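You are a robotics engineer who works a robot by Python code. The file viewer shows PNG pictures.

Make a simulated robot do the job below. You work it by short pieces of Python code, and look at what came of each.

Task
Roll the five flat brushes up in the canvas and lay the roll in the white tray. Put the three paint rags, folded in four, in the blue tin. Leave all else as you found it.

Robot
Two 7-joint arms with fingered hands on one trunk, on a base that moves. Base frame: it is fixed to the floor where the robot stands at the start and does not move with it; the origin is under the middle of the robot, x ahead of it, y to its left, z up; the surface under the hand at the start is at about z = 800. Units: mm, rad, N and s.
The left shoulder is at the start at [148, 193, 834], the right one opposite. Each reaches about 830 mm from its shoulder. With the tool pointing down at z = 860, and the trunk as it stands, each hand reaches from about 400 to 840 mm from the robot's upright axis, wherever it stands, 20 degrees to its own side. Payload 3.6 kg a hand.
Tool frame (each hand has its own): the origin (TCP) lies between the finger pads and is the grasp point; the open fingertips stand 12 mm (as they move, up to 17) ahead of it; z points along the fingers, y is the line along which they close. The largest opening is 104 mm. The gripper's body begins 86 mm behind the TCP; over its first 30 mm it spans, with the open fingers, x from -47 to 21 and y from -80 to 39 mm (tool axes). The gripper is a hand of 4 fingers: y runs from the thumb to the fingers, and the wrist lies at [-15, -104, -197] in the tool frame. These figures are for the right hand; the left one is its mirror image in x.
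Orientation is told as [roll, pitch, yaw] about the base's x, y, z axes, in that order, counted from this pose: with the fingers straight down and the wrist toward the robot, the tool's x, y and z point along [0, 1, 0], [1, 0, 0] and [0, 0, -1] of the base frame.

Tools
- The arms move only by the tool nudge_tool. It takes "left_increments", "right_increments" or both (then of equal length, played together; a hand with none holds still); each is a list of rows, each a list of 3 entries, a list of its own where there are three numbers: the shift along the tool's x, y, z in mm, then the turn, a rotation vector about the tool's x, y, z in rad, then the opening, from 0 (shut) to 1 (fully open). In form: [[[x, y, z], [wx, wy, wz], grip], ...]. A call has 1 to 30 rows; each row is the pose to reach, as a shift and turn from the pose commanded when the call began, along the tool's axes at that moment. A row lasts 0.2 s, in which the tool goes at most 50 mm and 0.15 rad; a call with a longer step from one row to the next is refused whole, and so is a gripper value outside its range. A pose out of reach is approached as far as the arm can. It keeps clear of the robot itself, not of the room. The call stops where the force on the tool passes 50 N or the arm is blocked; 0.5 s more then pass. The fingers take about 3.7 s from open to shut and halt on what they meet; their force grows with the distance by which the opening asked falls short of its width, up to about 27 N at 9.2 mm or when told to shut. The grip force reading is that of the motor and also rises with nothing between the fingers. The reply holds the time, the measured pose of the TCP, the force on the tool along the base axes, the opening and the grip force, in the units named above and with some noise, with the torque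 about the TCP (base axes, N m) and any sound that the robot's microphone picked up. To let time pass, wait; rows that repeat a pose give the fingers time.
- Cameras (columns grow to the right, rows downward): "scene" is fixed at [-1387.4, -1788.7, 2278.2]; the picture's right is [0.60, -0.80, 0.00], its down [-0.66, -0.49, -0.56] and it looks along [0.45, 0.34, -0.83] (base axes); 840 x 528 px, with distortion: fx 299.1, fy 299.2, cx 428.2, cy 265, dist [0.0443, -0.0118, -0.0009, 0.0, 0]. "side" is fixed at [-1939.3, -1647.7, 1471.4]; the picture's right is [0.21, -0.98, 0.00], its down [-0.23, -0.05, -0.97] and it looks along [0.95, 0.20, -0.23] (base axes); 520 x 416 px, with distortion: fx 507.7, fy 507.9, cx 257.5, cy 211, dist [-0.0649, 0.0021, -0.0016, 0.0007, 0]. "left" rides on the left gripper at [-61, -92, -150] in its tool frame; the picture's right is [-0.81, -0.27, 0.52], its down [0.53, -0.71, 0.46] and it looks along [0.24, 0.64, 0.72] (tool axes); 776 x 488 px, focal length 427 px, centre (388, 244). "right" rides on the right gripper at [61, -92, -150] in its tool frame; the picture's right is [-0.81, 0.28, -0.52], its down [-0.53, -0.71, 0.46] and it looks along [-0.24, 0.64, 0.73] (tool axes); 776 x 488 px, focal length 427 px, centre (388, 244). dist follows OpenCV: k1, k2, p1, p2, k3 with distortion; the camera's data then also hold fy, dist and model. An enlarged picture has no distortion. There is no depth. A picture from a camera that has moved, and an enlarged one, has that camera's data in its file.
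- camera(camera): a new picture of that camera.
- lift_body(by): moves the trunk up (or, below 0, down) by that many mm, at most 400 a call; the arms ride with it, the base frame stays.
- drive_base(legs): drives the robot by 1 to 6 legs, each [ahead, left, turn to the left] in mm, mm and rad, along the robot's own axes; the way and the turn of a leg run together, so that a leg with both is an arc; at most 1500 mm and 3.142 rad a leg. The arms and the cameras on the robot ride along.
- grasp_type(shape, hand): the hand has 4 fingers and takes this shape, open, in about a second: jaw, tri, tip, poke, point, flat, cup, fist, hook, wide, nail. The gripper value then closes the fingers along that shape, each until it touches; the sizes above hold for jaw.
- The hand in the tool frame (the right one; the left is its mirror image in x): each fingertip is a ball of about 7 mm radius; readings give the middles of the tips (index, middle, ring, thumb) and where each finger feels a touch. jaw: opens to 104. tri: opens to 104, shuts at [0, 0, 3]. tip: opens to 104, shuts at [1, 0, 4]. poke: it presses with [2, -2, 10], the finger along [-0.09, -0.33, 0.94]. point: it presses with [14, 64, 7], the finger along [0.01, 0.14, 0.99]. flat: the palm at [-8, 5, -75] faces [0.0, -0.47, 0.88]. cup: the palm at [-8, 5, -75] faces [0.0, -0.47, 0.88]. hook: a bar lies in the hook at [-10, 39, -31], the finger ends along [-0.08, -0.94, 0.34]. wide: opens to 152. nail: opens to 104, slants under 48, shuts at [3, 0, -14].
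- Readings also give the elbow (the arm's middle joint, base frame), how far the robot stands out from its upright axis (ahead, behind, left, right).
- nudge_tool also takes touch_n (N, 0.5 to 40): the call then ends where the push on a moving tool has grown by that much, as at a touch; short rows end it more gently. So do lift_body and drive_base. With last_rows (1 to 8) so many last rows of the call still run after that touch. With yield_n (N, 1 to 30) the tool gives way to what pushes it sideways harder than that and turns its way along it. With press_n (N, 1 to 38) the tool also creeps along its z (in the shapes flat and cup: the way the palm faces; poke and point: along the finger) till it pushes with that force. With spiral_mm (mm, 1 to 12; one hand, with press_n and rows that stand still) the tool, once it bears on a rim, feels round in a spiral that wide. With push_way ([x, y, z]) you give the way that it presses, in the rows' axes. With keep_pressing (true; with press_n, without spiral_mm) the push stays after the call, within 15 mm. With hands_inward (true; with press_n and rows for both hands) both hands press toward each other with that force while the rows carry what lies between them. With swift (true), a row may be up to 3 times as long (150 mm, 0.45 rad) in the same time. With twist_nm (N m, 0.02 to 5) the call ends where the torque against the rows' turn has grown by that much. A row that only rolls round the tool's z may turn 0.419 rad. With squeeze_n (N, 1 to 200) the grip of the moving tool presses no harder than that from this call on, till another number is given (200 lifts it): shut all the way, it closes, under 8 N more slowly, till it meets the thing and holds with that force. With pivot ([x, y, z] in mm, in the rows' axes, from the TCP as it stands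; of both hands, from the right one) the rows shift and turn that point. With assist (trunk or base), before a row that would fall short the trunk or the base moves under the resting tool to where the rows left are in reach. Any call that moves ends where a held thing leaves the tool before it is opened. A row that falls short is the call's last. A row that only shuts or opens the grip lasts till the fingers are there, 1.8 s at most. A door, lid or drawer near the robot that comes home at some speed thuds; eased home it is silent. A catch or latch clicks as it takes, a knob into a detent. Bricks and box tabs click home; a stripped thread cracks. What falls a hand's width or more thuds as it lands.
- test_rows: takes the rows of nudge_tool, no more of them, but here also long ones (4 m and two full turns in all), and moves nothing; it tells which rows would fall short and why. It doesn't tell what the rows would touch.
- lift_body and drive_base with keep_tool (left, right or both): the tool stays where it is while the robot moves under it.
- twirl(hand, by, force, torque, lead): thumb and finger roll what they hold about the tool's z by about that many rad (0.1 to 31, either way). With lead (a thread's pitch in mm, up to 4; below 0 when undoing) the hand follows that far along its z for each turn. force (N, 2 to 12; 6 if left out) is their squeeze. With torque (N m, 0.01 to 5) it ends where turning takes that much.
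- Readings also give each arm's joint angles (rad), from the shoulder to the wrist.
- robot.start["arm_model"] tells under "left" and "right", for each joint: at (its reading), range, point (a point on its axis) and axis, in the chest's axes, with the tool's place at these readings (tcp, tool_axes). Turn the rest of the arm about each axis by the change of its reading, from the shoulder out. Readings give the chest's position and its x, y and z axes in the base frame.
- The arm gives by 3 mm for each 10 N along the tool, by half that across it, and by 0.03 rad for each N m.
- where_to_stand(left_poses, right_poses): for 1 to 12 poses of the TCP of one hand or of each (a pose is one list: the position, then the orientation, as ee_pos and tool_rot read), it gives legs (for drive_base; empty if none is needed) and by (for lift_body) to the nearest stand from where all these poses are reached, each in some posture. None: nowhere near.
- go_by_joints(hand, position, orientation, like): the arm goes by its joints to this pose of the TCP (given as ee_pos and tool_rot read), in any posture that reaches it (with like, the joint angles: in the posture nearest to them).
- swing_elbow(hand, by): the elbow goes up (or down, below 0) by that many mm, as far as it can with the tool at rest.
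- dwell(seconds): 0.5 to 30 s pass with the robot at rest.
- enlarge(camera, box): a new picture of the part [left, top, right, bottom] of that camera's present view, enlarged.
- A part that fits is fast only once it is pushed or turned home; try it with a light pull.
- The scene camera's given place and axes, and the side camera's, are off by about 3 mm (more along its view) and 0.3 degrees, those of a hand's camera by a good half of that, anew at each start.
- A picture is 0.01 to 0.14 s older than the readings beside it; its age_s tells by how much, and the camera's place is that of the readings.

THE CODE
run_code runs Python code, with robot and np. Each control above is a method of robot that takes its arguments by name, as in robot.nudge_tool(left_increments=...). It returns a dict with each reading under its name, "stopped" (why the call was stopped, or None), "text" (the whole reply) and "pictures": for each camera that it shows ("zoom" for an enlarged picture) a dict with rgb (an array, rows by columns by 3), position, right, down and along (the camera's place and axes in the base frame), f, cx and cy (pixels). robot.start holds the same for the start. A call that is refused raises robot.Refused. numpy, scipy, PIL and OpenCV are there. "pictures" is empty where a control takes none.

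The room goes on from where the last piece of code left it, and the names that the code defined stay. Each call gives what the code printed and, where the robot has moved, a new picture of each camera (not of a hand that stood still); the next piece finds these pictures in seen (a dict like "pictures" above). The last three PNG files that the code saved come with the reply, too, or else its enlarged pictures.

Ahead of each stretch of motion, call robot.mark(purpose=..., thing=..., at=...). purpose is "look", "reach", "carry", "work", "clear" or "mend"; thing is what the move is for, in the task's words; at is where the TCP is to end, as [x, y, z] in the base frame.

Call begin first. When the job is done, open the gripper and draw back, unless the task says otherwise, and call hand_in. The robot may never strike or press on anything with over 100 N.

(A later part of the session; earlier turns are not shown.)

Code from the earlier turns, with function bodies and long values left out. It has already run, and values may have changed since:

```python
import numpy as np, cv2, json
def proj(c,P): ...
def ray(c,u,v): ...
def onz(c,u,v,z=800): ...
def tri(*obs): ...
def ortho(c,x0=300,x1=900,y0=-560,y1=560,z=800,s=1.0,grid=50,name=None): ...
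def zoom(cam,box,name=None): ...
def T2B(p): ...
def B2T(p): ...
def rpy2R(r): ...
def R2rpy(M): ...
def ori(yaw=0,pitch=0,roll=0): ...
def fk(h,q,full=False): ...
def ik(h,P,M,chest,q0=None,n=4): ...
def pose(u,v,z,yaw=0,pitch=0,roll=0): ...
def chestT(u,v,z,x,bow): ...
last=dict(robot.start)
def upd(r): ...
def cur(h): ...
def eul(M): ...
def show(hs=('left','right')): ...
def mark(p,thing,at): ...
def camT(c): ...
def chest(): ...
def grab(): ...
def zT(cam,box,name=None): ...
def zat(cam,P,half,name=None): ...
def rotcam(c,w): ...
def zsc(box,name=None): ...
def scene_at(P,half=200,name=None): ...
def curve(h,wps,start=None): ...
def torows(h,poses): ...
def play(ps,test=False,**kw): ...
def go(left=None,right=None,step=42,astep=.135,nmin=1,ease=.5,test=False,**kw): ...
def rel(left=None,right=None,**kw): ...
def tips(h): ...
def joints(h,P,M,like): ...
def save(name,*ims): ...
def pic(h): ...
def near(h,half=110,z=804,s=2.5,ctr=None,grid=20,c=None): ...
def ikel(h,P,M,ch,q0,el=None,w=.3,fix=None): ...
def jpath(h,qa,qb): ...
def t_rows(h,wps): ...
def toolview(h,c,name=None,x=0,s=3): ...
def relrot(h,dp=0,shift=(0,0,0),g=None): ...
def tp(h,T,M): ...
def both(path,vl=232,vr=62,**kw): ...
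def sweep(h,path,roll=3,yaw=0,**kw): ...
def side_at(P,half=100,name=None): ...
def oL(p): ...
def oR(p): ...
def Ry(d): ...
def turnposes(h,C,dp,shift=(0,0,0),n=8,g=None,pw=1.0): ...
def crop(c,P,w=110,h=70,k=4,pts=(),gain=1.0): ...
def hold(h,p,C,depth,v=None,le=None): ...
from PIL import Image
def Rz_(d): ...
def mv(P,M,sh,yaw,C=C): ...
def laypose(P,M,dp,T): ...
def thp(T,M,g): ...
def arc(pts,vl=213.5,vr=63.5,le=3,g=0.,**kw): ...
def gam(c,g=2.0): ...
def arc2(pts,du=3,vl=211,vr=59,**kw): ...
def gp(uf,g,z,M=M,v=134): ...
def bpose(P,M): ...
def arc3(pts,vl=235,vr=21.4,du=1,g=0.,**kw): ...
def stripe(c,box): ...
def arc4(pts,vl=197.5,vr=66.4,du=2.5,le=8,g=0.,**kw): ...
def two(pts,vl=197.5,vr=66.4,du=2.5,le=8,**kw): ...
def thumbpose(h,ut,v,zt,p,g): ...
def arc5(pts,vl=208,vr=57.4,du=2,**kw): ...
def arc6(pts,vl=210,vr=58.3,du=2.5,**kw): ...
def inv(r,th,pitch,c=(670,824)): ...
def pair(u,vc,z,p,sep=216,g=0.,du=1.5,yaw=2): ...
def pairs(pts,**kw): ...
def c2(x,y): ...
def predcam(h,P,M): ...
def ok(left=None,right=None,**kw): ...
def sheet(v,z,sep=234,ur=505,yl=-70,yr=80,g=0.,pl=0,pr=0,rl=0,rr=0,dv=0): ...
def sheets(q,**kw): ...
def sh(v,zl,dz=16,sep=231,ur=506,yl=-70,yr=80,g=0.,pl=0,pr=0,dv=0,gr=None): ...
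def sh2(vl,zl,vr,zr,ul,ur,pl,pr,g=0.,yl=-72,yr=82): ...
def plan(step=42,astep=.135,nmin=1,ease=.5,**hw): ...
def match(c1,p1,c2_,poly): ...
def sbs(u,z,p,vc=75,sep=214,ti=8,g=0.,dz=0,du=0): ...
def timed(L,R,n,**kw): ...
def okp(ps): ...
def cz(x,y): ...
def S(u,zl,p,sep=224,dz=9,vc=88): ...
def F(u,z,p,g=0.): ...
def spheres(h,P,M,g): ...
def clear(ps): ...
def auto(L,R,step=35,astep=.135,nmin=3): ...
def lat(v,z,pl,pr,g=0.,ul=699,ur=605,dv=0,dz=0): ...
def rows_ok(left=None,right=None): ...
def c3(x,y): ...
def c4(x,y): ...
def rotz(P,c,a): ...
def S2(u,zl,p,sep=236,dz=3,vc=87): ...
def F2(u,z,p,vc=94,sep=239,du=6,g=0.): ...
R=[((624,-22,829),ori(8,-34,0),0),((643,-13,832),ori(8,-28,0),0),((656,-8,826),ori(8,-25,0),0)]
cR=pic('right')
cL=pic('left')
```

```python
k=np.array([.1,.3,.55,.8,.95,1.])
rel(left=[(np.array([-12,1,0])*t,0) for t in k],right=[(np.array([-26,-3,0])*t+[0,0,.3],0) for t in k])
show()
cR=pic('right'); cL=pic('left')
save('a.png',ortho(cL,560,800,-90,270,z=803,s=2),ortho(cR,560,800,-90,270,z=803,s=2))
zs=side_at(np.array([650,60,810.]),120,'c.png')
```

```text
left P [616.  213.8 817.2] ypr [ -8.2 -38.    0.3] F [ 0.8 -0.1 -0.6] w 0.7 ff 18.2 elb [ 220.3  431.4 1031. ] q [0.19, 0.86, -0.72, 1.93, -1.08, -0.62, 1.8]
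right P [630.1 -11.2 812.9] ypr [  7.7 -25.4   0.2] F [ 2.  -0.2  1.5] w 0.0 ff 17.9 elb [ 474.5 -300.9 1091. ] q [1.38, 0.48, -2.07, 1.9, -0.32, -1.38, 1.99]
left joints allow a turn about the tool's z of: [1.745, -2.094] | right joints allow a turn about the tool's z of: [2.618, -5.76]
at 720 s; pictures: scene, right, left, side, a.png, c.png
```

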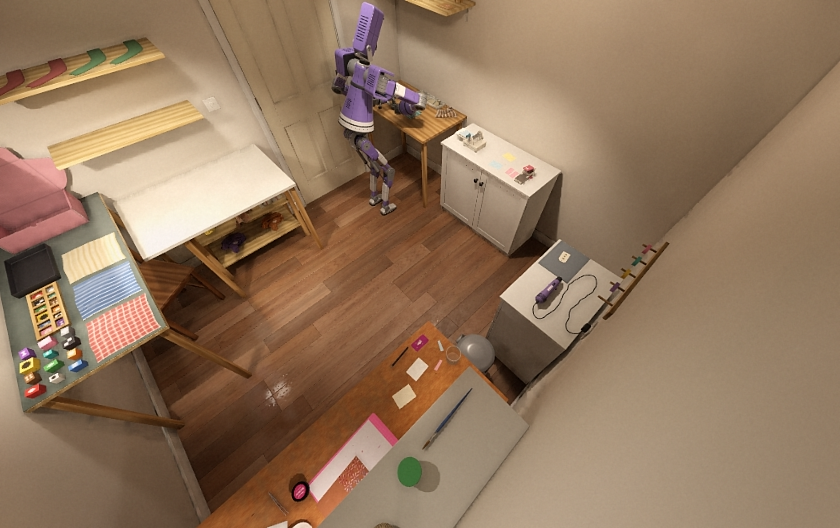

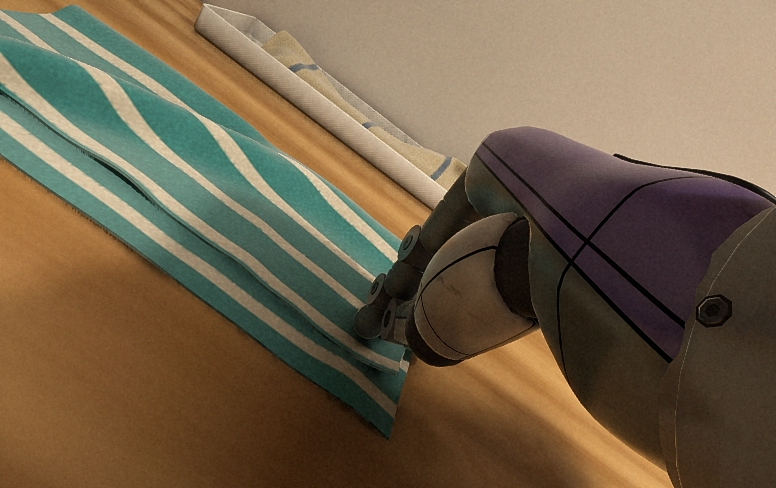

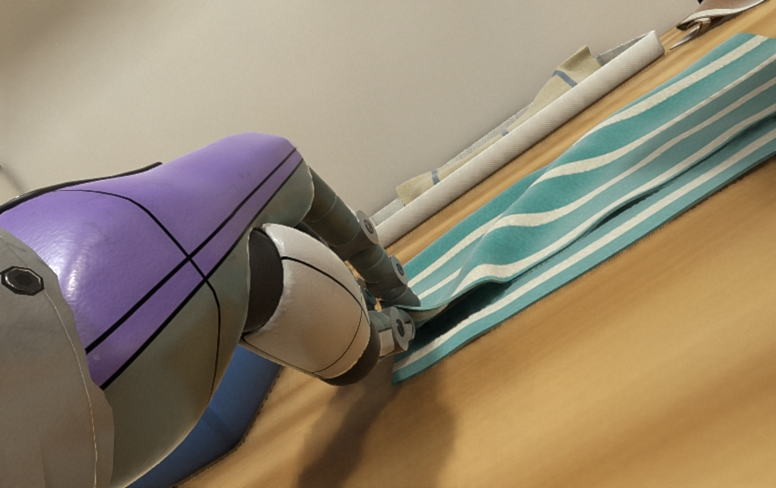

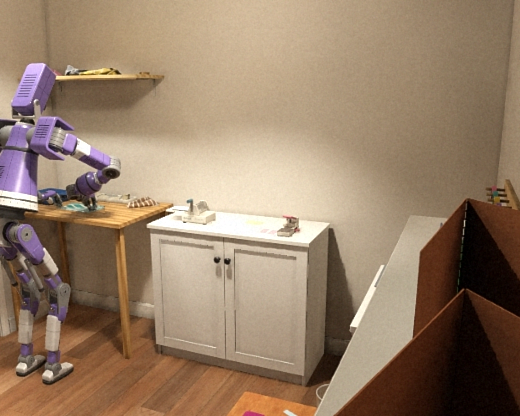

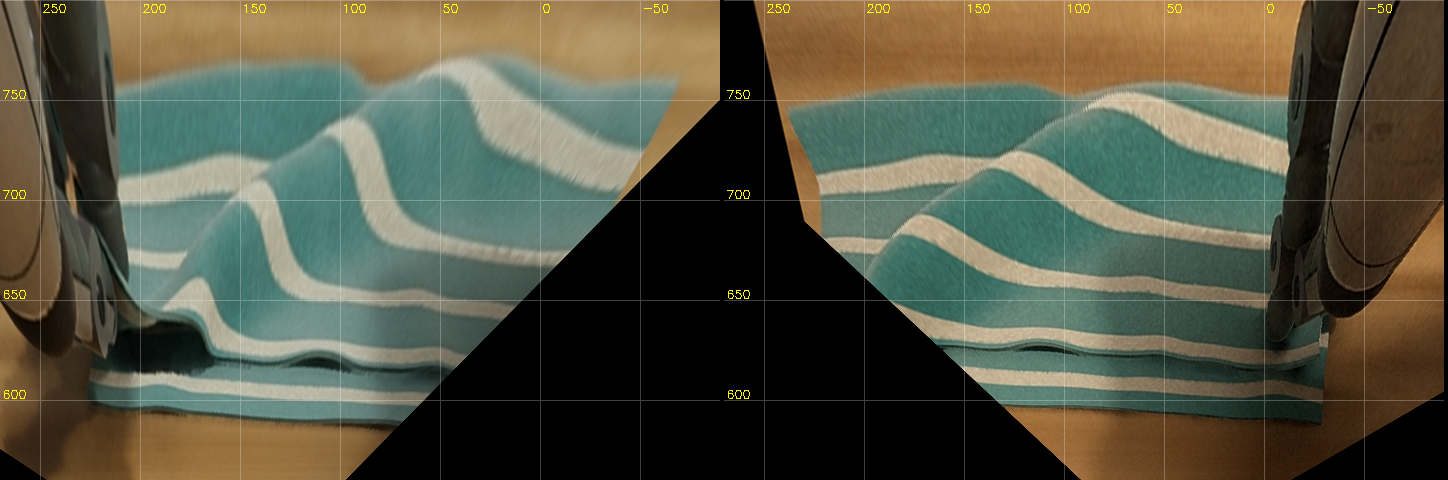

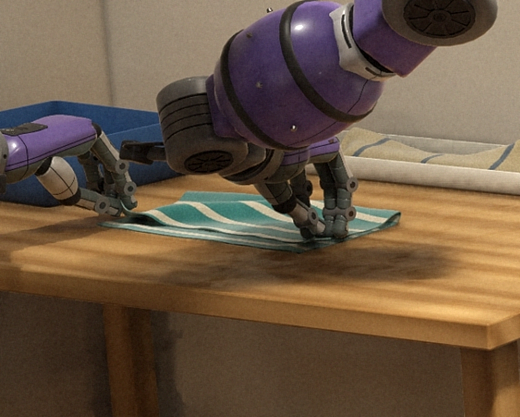

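```python
L=[((628,211,845),ori(-8,-32,0),0),((650,207,878),ori(-8,-24,0),0),((672,204,901),ori(-8,-16,0),0)]
R=[((628,-10,826),ori(8,-27,0),0.0),((606,2,838),ori(10,-34,0),.1),((592,25,838),ori(12,-40,0),.2)]
ps=auto(L,R,step=14,astep=.08)
print(len(ps['left']),okp(ps),clear(ps).min())
mark('mend','teal paint rag',R[-1][0]); play(ps)
show()
cR=pic('right'); cL=pic('left')
zs=side_at(np.array([650,90,830.]),130,'c.png'); Image.fromarray(cR['rgb']).resize((1164,732)).save('a.png')
```

```text
12 True 90.0
left P [670.9 203.7 901.3] ypr [ -8.  -15.9   0.1] F [ 0.6 -0.4 -0.4] w 0.7 ff 17.6 elb [ 328.6  456.2 1086. ] q [0.79, 0.99, -0.9, 2.12, 0.17, -0.96, 1.05]
right P [591.8  24.8 838. ] ypr [ 12.2 -39.8   0. ] F [ 2.6 -0.5  0.2] w 21.6 ff 0.2 elb [ 465.9 -276.  1064. ] q [1.29, 0.39, -2.16, 1.92, -0.65, -1.61, 2.02]
left joints allow a turn about the tool's z of: [0.698, -2.094] | right joints allow a turn about the tool's z of: [2.618, -2.094]
at 725 s; pictures: scene, right, left, side, c.png, a.png
```

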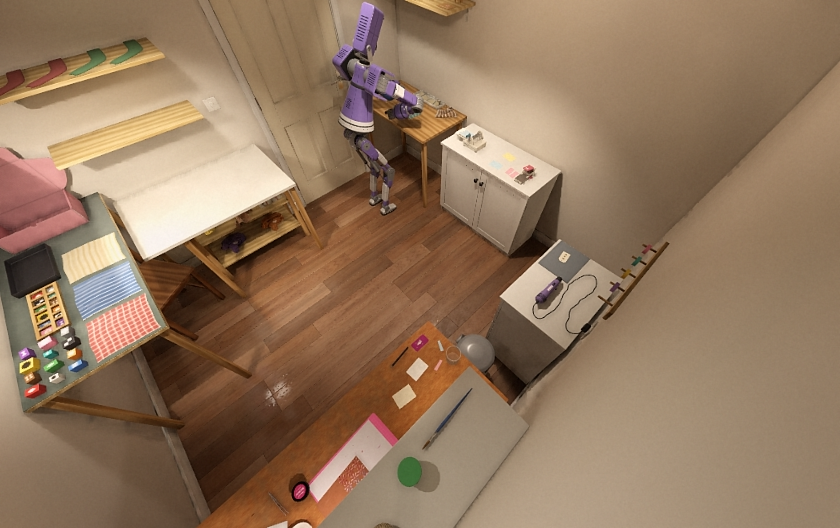

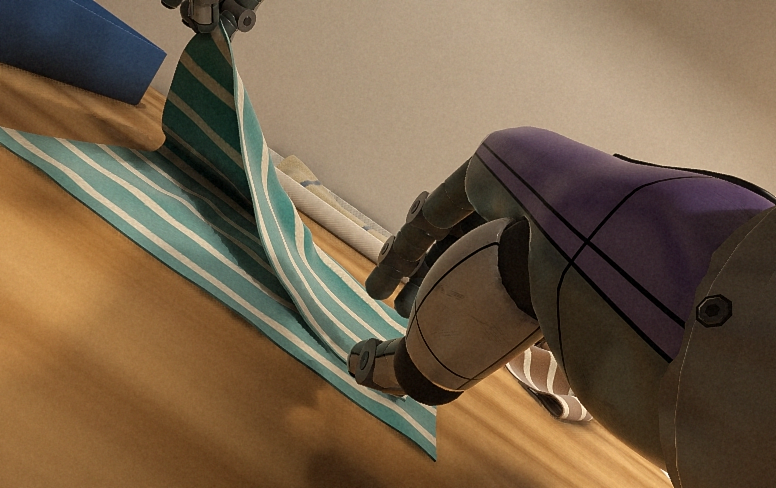

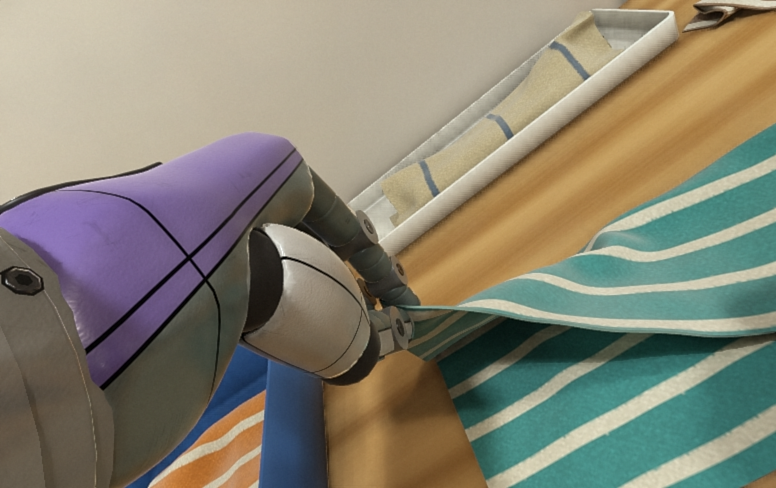

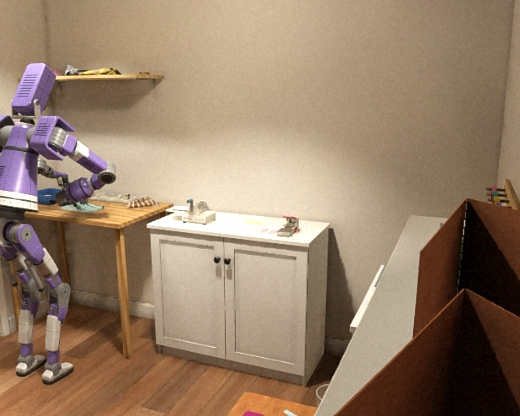

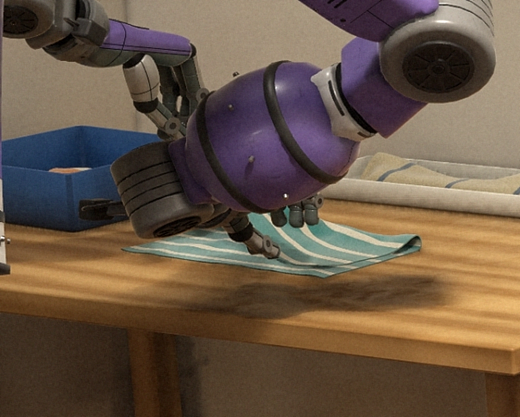

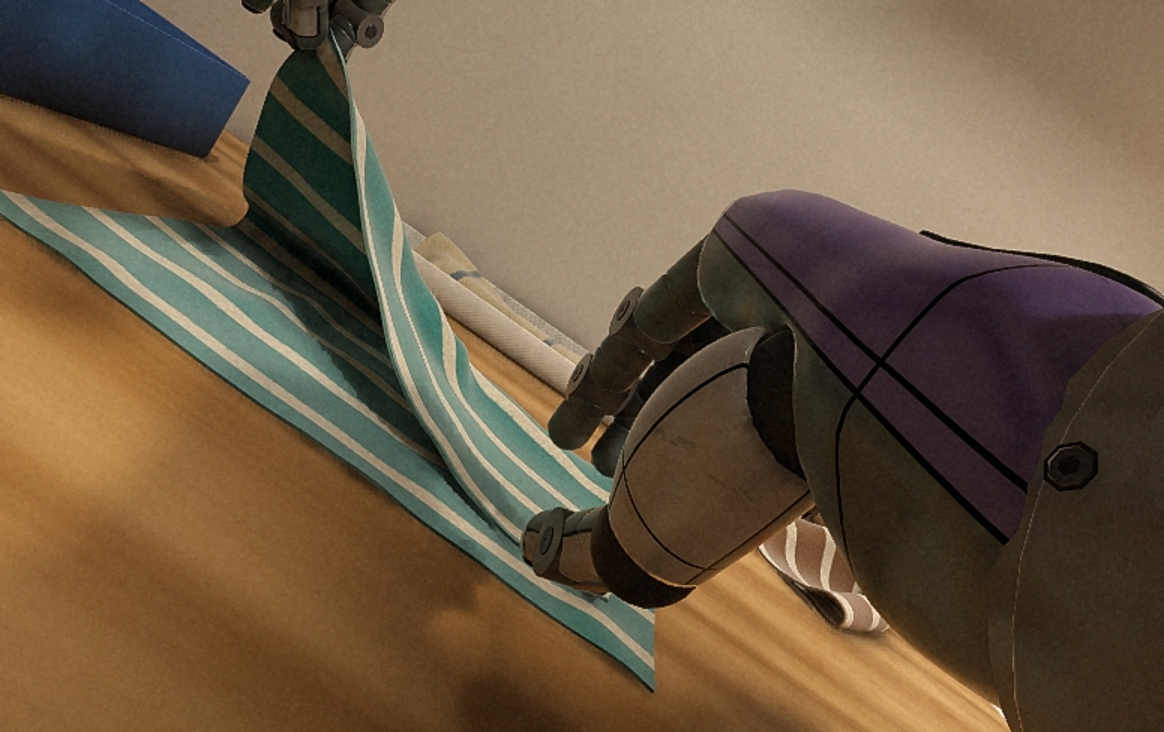

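```python
polyR=[(343,55),(353,130),(362,210),(378,290),(395,370),(420,425),(450,470),(490,515),(520,542),(600,595)]
polyR=[(x/1.5,y/1.5) for x,y in polyR]
for p in [(450,308),(520,319),(590,329),(650,334),(710,337),(772,335)]: print(match(cL,p,cR,polyR))
print('on table',[onz(cR,x/1.5,y/1.5,806).round() for x,y in [(490,515),(520,542),(606,598)]])
print('hem',[onz(cR,x/1.5,y/1.5,802).round() for x,y in [(654,691),(400,505),(200,360),(0,215)]])
save('a.png',ortho(cR,560,800,-90,270,z=803,s=3))
print(tips('right'))
```

```text
(array([659.5, 178.8, 901.7]), np.float64(0.5))
(array([645.6, 160.2, 888.7]), np.float64(0.1))
(array([637.8, 141.5, 870.7]), np.float64(0.0))
(array([633.1, 124.2, 853.8]), np.float64(0.0))
(array([627.4, 106.5, 839. ]), np.float64(0.0))
(array([623.7,  85.8, 822.3]), np.float64(0.1))
on table [array([618.,  39., 806.]), array([614.,  26., 806.]), array([616.,  -9., 806.])]
hem [array([590., -29., 802.]), array([596.,  63., 802.]), array([600., 137., 802.]), array([604., 213., 802.])]
[[606.3  34.5 846.8]
 [611.   17.4 846.9]
 [611.1  -0.3 849.6]
 [580.4  22.2 823.7]]
at 725 s; pictures: a.png
```

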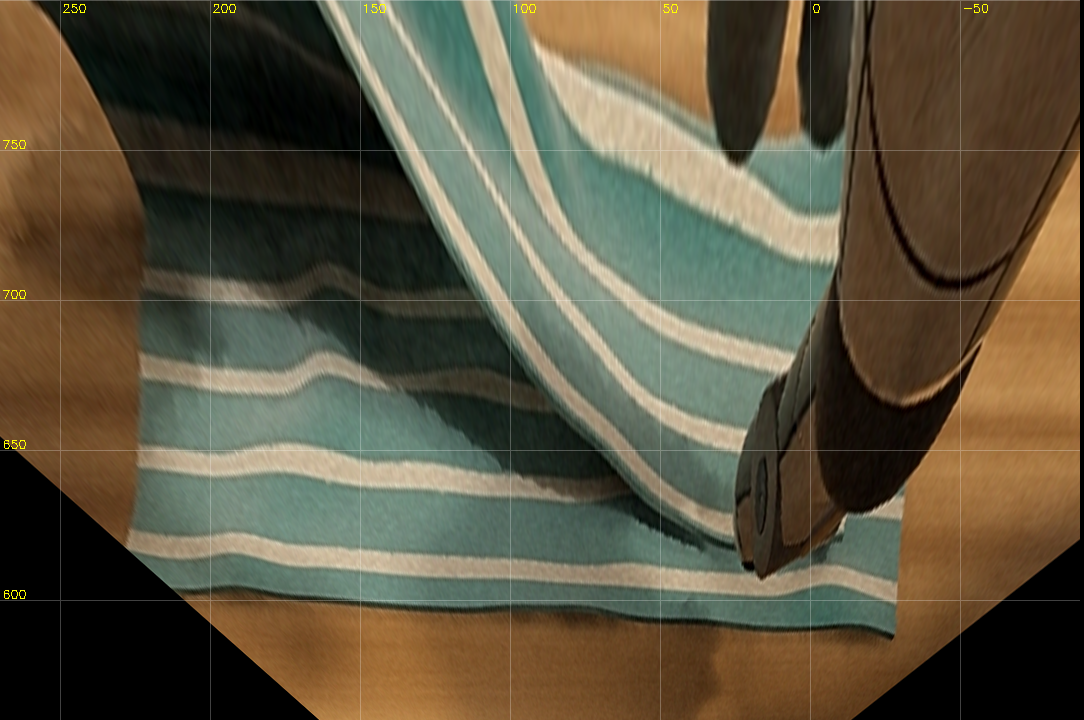

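```python
off=np.array([15,3.4,17.3]); M=ori(12,-40,0)
R=[(np.array(p)+off,M,.3) for p in [(590,66,818),(612,94,814),(636,92,813),(638,66,812.8),(634,36,812.8),(632,16,812.8)]]
ps=plan(13,.1,1,.5,left=None,right=R); ps2=dict(ps); ps2['left']=[(cur('left')[0],cur('left')[1],0)]*len(ps['right'])
print(len(ps['right']),okp(ps),clear(ps2))
```

```text
21 True [126. 121. 115. 110. 104.  99.  94.  90.  81.  78.  76.  77.  87.  99. 109. 117. 122. 127. 131. 134. 137.]
at 725 s; pictures: scene, side
```

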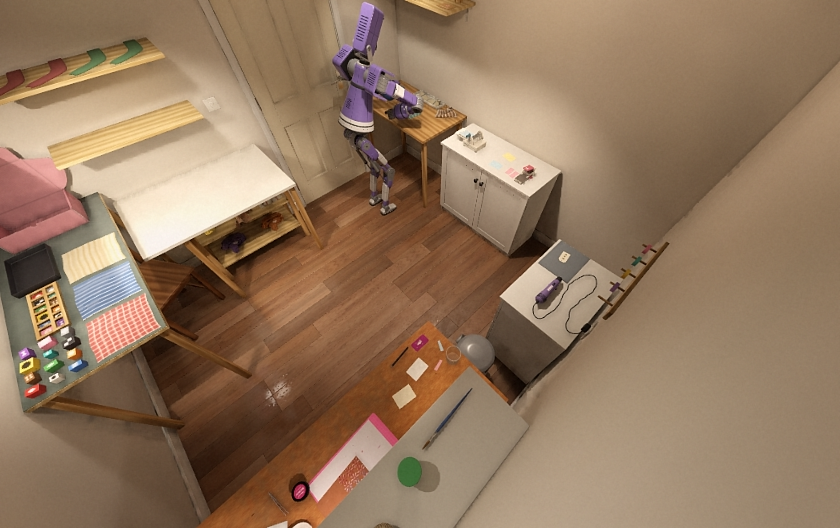

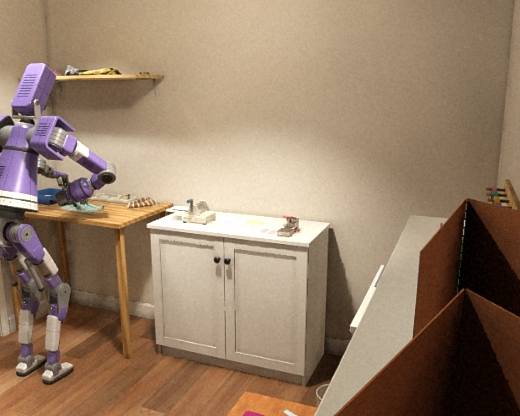

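```python
R=R[:-1]+[(np.array((633,26,812.8))+off,M,.3)]
mark('mend','teal paint rag',R[-1][0]); go(None,R,step=13)
show(); print(tips('right'))
zr=zat('right',np.array([630,15,815.]),65,'a.png'); zs=side_at(np.array([640,20,820.]),60,'c.png')
```

```text
left P [670.8 203.8 901.4] ypr [ -8.  -16.    0.1] F [ 0.2 -0.3 -0.2] w 0.7 ff 17.8 elb [ 328.6  456.2 1086. ] q [0.79, 0.99, -0.9, 2.12, 0.17, -0.96, 1.05]
right P [648.4  29.6 830.3] ypr [ 11.7 -39.7   0.1] F [ 2.7 -0.5  0.4] w 31.6 ff 0.0 elb [ 467.7 -274.7 1064. ] q [1.29, 0.4, -2.04, 1.77, -0.62, -1.42, 2.02]
right joints allow a turn about the tool's z of: [2.618, -1.92]
[[667.2  39.6 841.4]
 [671.   22.7 841.9]
 [671.6   4.2 844.7]
 [632.4  26.2 813.8]]
at 729 s; pictures: scene, right, side, a.png, c.png
```

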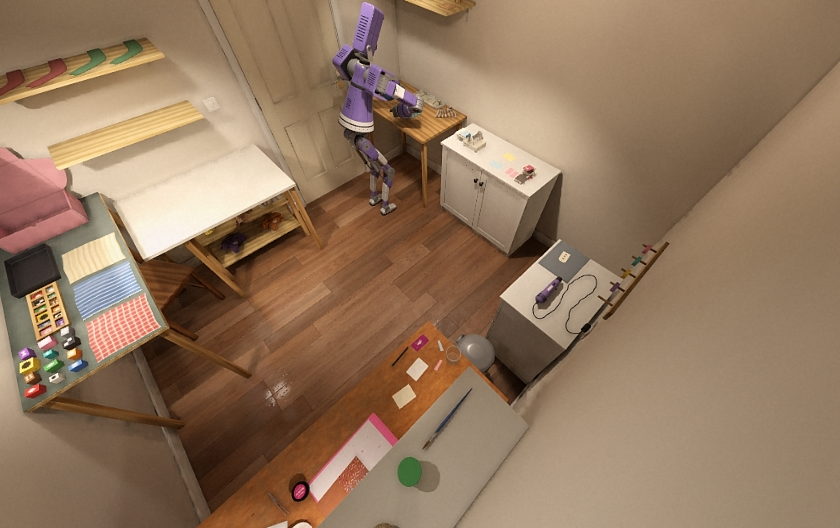

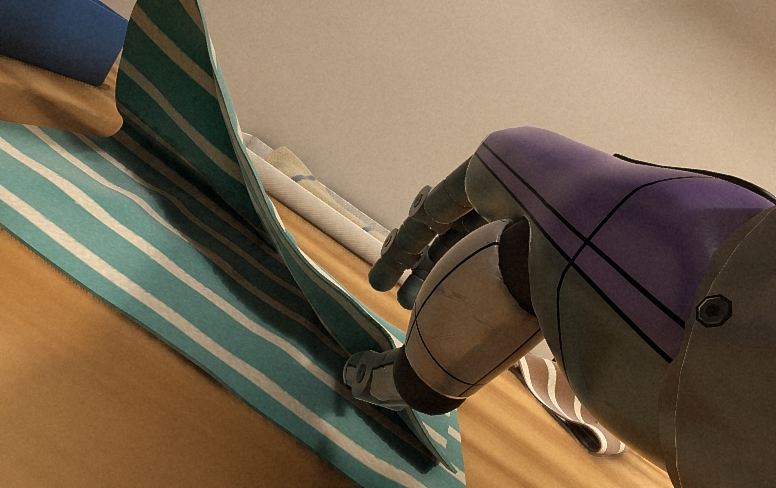

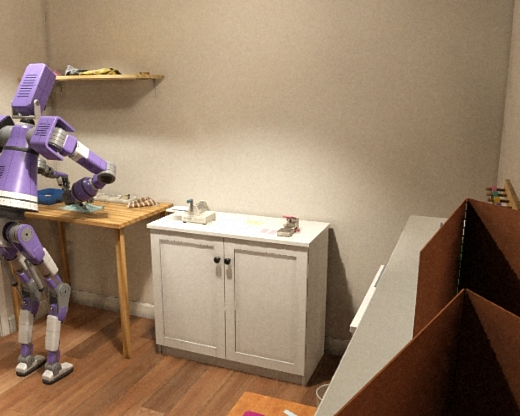

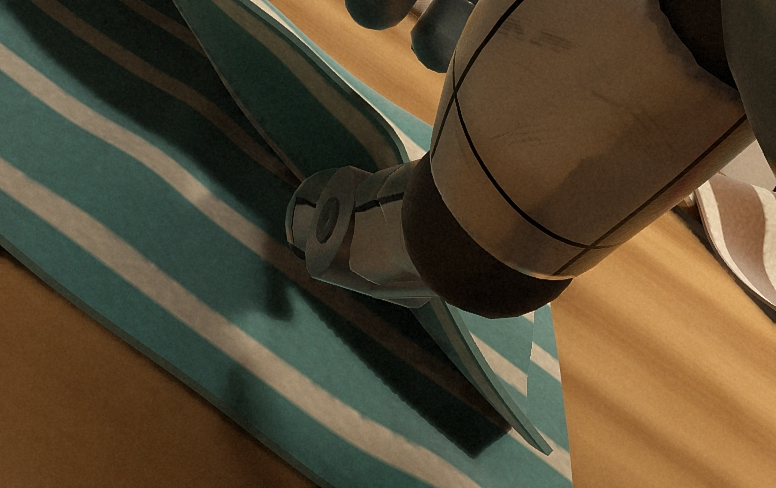

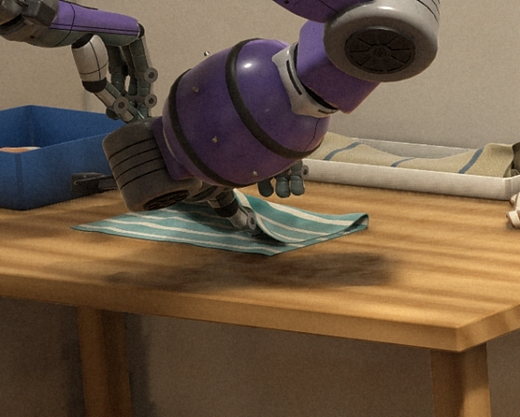

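```python
for zz in (806,810,814,818,822): print(zz,onz(zr,548,453,zz).round(1),proj(zs,onz(zr,548,453,zz))[0].round())
for zz in (820,825,830): print(zz,onz(zr,403,160,zz).round(1),onz(zr,440,300,zz).round(1))
Image.fromarray(zs['rgb'][180:290,190:330]).resize((980,770),Image.BICUBIC).save('a.png')
```

```text
806 [625.  -23.7 806. ] [293. 242.]
810 [617.5 -19.7 810. ] [284. 239.]
814 [610.  -15.8 814. ] [275. 236.]
818 [602.4 -11.9 818. ] [266. 233.]
822 [594.9  -8.  822. ] [257. 231.]
820 [663.2  17.3 820. ] [619.4   8.2 820. ]
825 [649.   20.1 825. ] [608.5  11.7 825. ]
830 [634.8  23.  830. ] [597.6  15.2 830. ]
at 729 s; pictures: a.png
```

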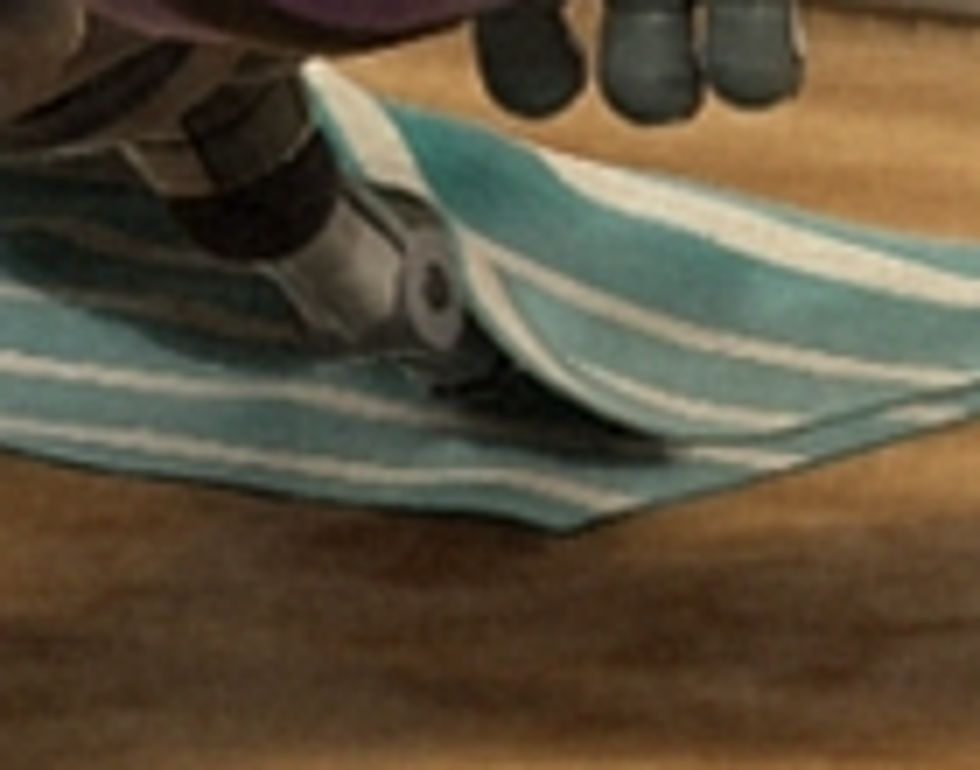

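```python
mark('mend','teal paint rag',(637,0,824))
rel(right=[((-.5,-7,0),.3),((-1.5,-16,0),.28),((-2.5,-24,-.5),.25),((-4.5,-28,-2),.2),((-7,-29,-3.5),.14),((-9.5,-29.5,-5),.08),((-11.5,-30,-6),.02),((-12,-30,-6),0),((-12,-30,-6),0)],squeeze_n=18)
show(['right']); print(tips('right'))
zr=zat('right',np.array([630,0,820.]),55,'a.png'); zs=side_at(np.array([640,0,820.]),60,'c.png')
```

```text
right P [635.9  -0.4 823.9] ypr [ 11.7 -39.7   0.1] F [ 2.8 -0.7  0.2] w 0.0 ff 17.8 elb [ 456.9 -299.  1067. ] q [1.28, 0.48, -2.08, 1.82, -0.68, -1.42, 2.05]
right joints allow a turn about the tool's z of: [2.793, -1.92]
[[642.9   8.  825.7]
 [643.3  -9.8 824.4]
 [641.9 -27.  823.3]
 [634.3   0.4 819.3]]
at 732 s; pictures: scene, right, side, a.png, c.png
```

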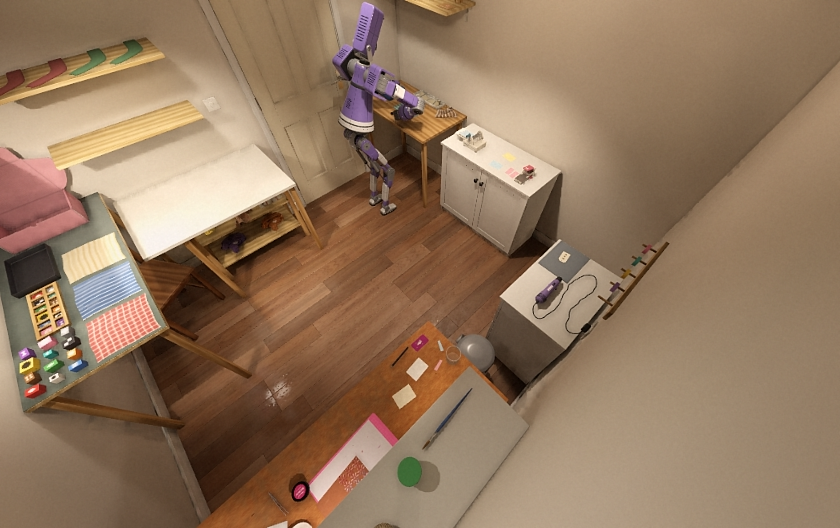

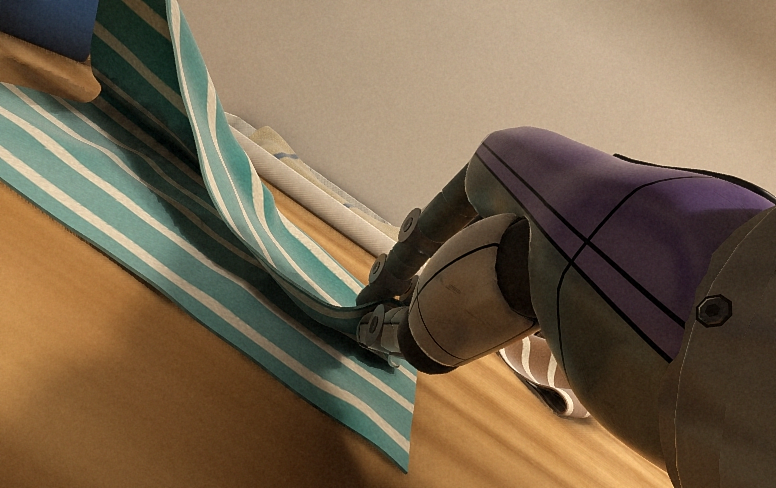

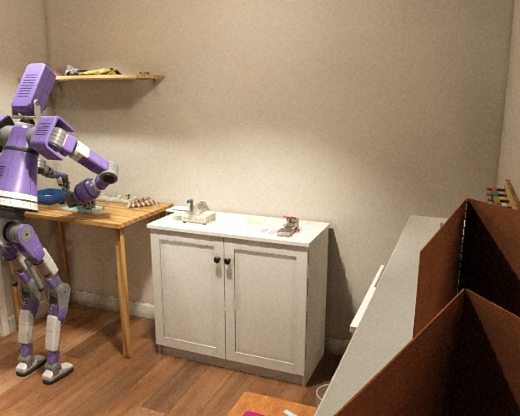

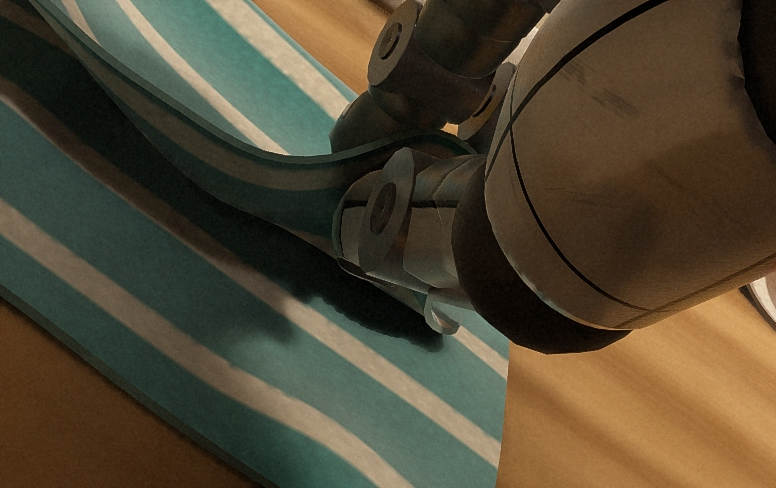

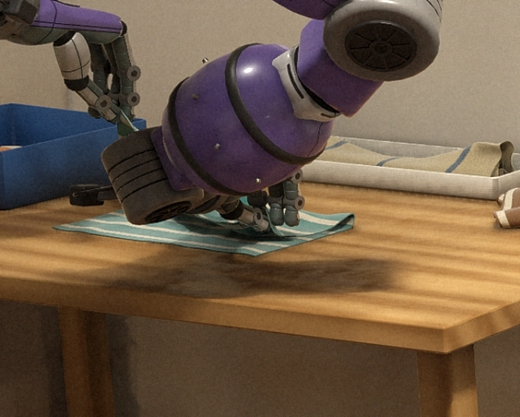

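```python
L=[((675,206,900),ori(-8,-15,0),0),((682,211,896),ori(-8,-14,0),0)]
R=[((648,-5,856),ori(10,-28,0),0),((675,-9,886),ori(8,-16,0),0)]
ps=auto(L,R,step=16,astep=.09); print(len(ps['left']),okp(ps),clear(ps).min())
mark('mend','teal paint rag',R[-1][0]); play(ps)
show()
cR=pic('right'); cL=pic('left')
save('a.png',ortho(cL,560,800,-90,270,z=802,s=2),ortho(cR,560,800,-90,270,z=802,s=2))
zs=side_at(np.array([660,90,840.]),150,'c.png')
```

```text
6 True 84.0
left P [683. 211. 896.] ypr [ -7.9 -14.1  -0.1] F [ 0.3 -0.5  0. ] w 0.7 ff 17.9 elb [ 336.2  453.5 1088. ] q [0.83, 0.98, -0.91, 2.06, 0.25, -0.94, 1.0]
right P [674.9  -8.5 887. ] ypr [  8.3 -16.   -0.2] F [ 0.6 -0.1  0.3] w 0.0 ff 18.0 elb [ 496.5 -315.2 1147. ] q [1.58, 0.55, -1.88, 1.98, 0.12, -1.27, 1.73]
left joints allow a turn about the tool's z of: [0.698, -2.269] | right joints allow a turn about the tool's z of: [1.745, -6.283]
at 734 s; pictures: scene, right, left, side, a.png, c.png
```

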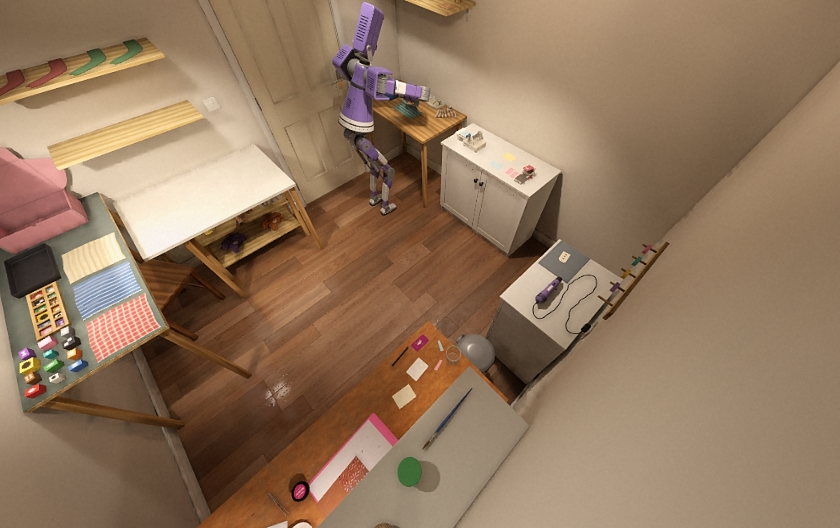

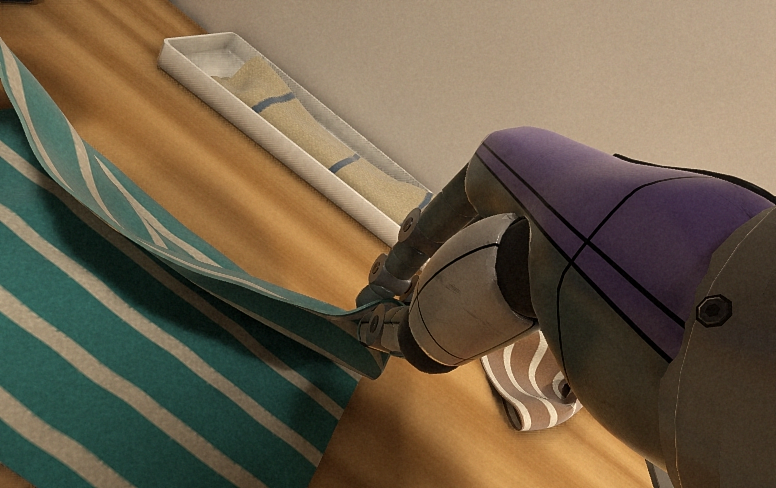

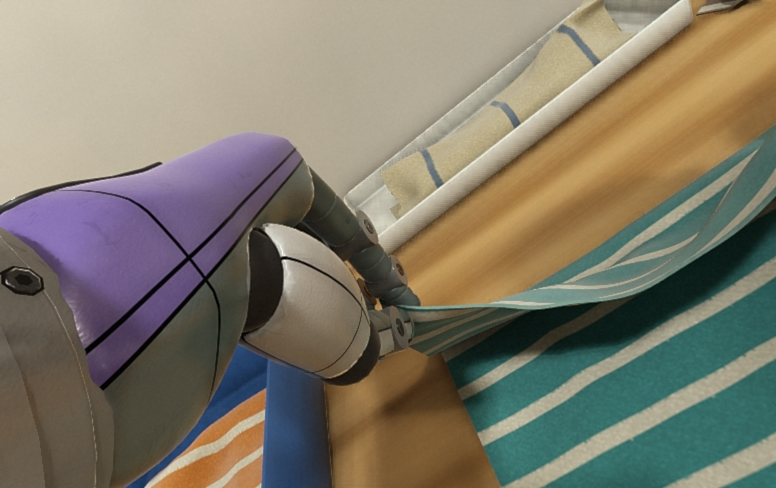

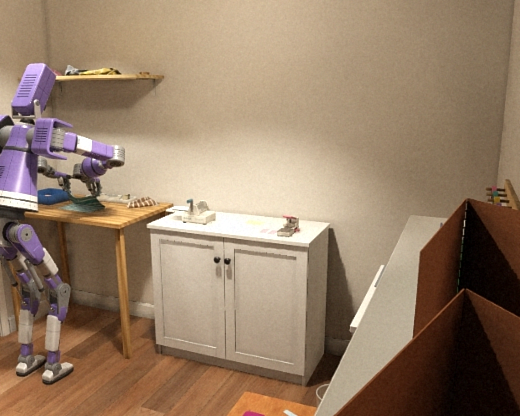

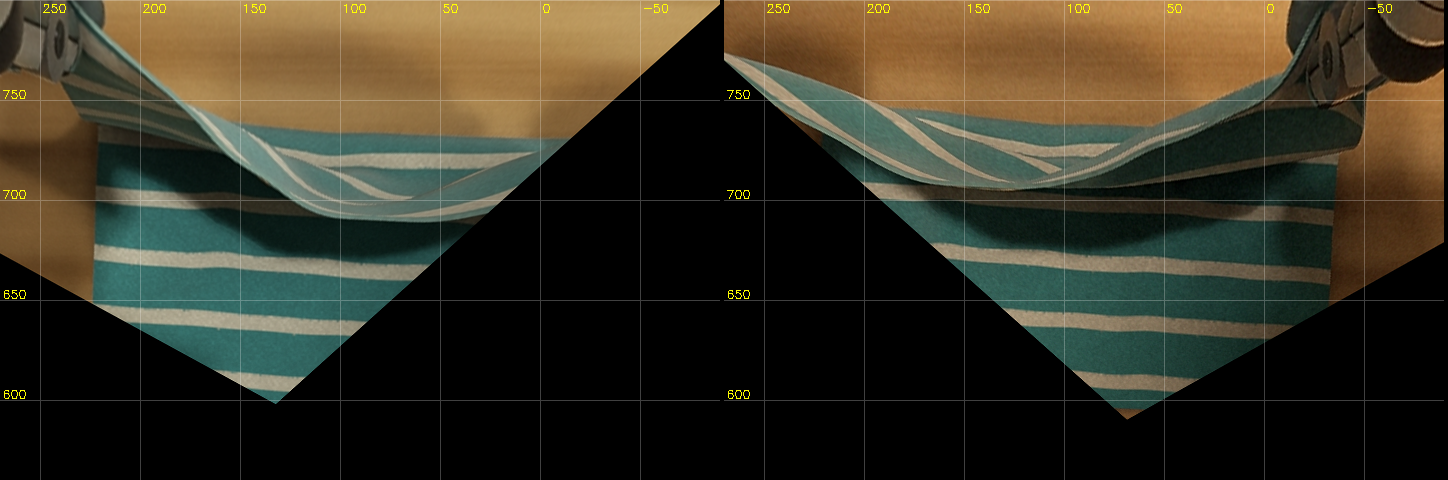

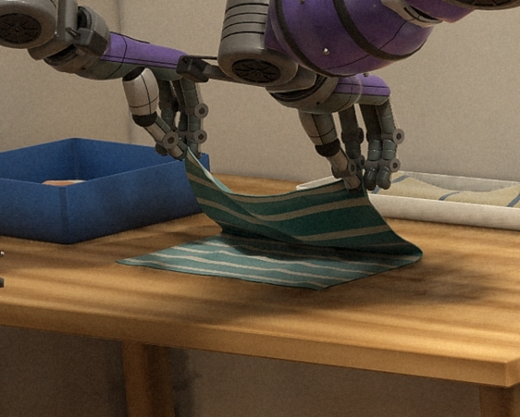

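```python
L=[((650,214,866),ori(-8,-25,0),0),((622,215,833),ori(-8,-35,0),0),((611,215,817.5),ori(-8,-38,0),0)]
R=[((643,-12.5,857),ori(8,-26,0),0),((617,-13,829),ori(8,-35,0),0),((607,-13,818),ori(8,-38,0),0)]
ps=auto(L,R,step=14,astep=.09); print(len(ps['left']),okp(ps),clear(ps).min())
mark('work','teal paint rag',R[-1][0]); play(ps)
show()
cR=pic('right'); cL=pic('left')
save('a.png',ortho(cL,560,800,-90,270,z=803,s=2),ortho(cR,560,800,-90,270,z=803,s=2))
zs=side_at(np.array([660,90,820.]),150,'c.png')
```

```text
13 True 86.0
left P [609.8 215.7 817.3] ypr [ -8.5 -37.7   0.3] F [ 0.3 -0.1 -0.4] w 0.7 ff 17.4 elb [ 210.5  429.6 1031. ] q [0.14, 0.85, -0.67, 1.94, -1.09, -0.59, 1.79]
right P [607.4 -13.5 817.3] ypr [  8.1 -38.   -0.2] F [ 2.6 -0.7  0.5] w 0.0 ff 17.9 elb [ 448.1 -300.6 1057.9] q [1.24, 0.48, -2.09, 1.87, -0.66, -1.54, 2.04]
left joints allow a turn about the tool's z of: [1.745, -1.92] | right joints allow a turn about the tool's z of: [2.618, -1.92]
at 737 s; pictures: scene, right, left, side, a.png, c.png
```

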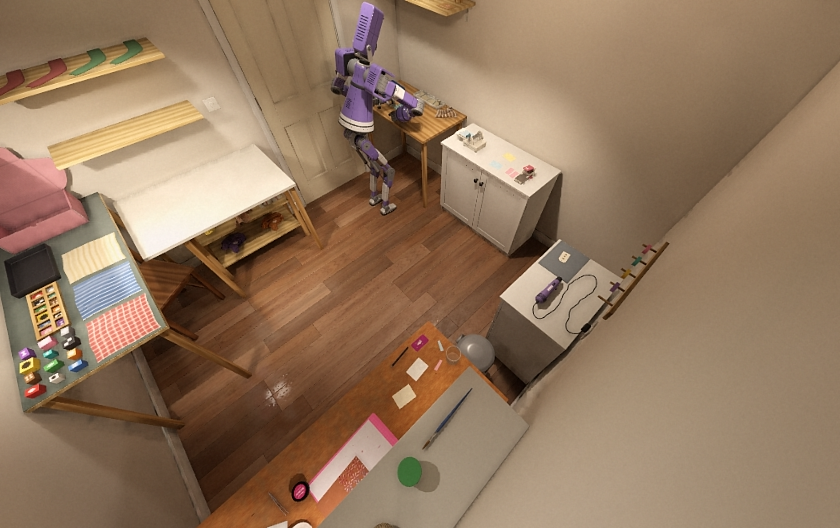

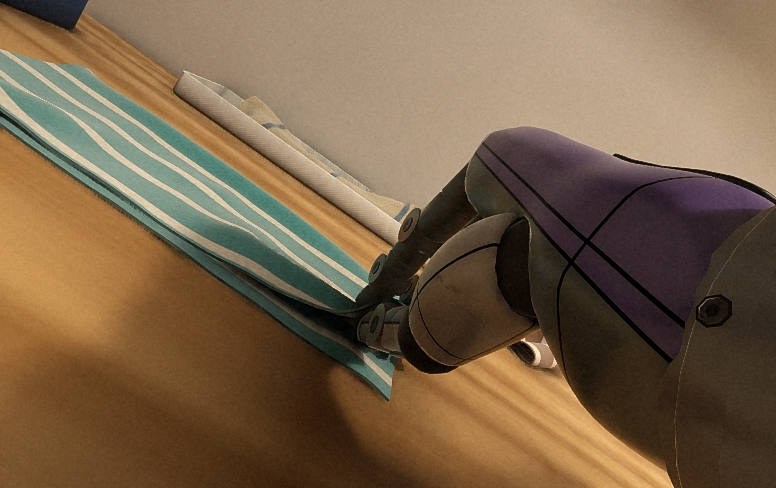

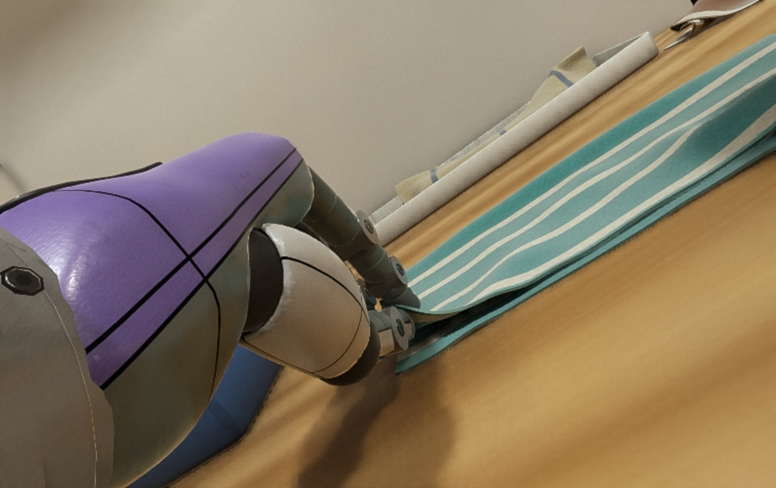

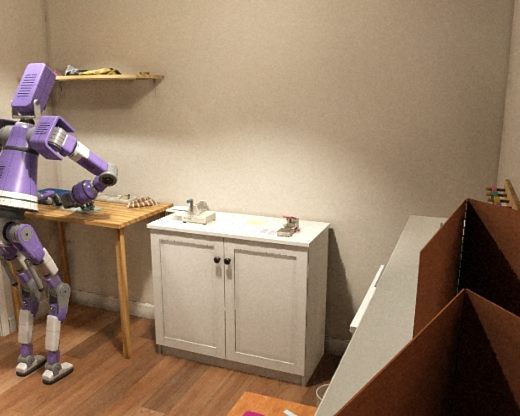

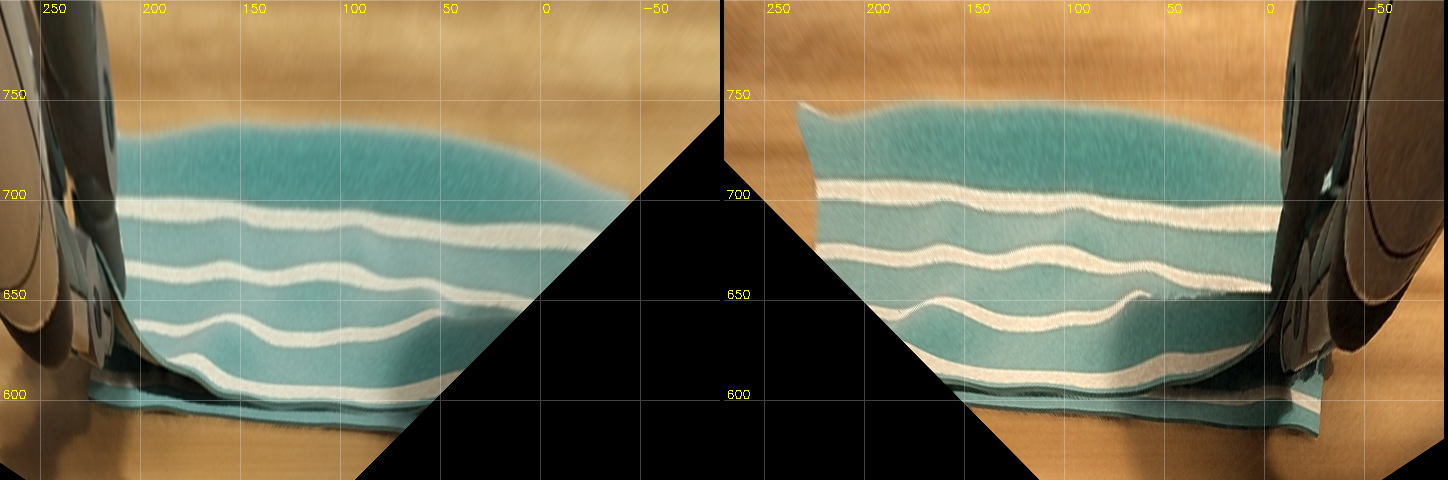

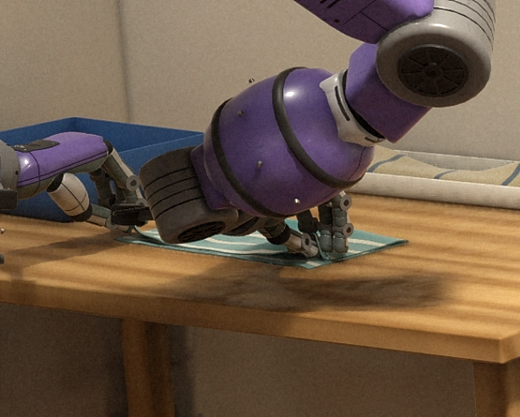

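```python
rows=[((-3,0,2),.06),((-5,0,5),.14),((-12,0,9),.14),((-22,0,17),.14),((-30,0,32),.16)]
mark('clear','teal paint rag',cur('right')[0]+[-30,0,32]); rel(left=rows,right=rows)
show()
cR=pic('right'); cL=pic('left')
save('a.png',ortho(cL,550,790,-90,270,z=804,s=2),ortho(cR,550,790,-90,270,z=804,s=2))
zs=side_at(np.array([660,90,820.]),150,'c.png')
```

```text
left P [580.1 215.3 849.3] ypr [ -8.5 -37.6   0.3] F [ 0.4 -0.2 -0.8] w 17.1 ff 0.0 elb [ 196.5  450.5 1056. ] q [0.04, 0.95, -0.64, 2.12, -1.04, -0.68, 1.74]
right P [577.5 -12.8 848.9] ypr [  7.9 -38.3   0.2] F [ 2.8 -0.2  0.6] w 15.5 ff 0.0 elb [ 447.5 -308.9 1061. ] q [1.25, 0.51, -2.11, 2.04, -0.68, -1.66, 1.96]
left joints allow a turn about the tool's z of: [4.887, -1.92] | right joints allow a turn about the tool's z of: [2.269, -2.094]
at 738 s; pictures: scene, right, left, side, a.png, c.png
```

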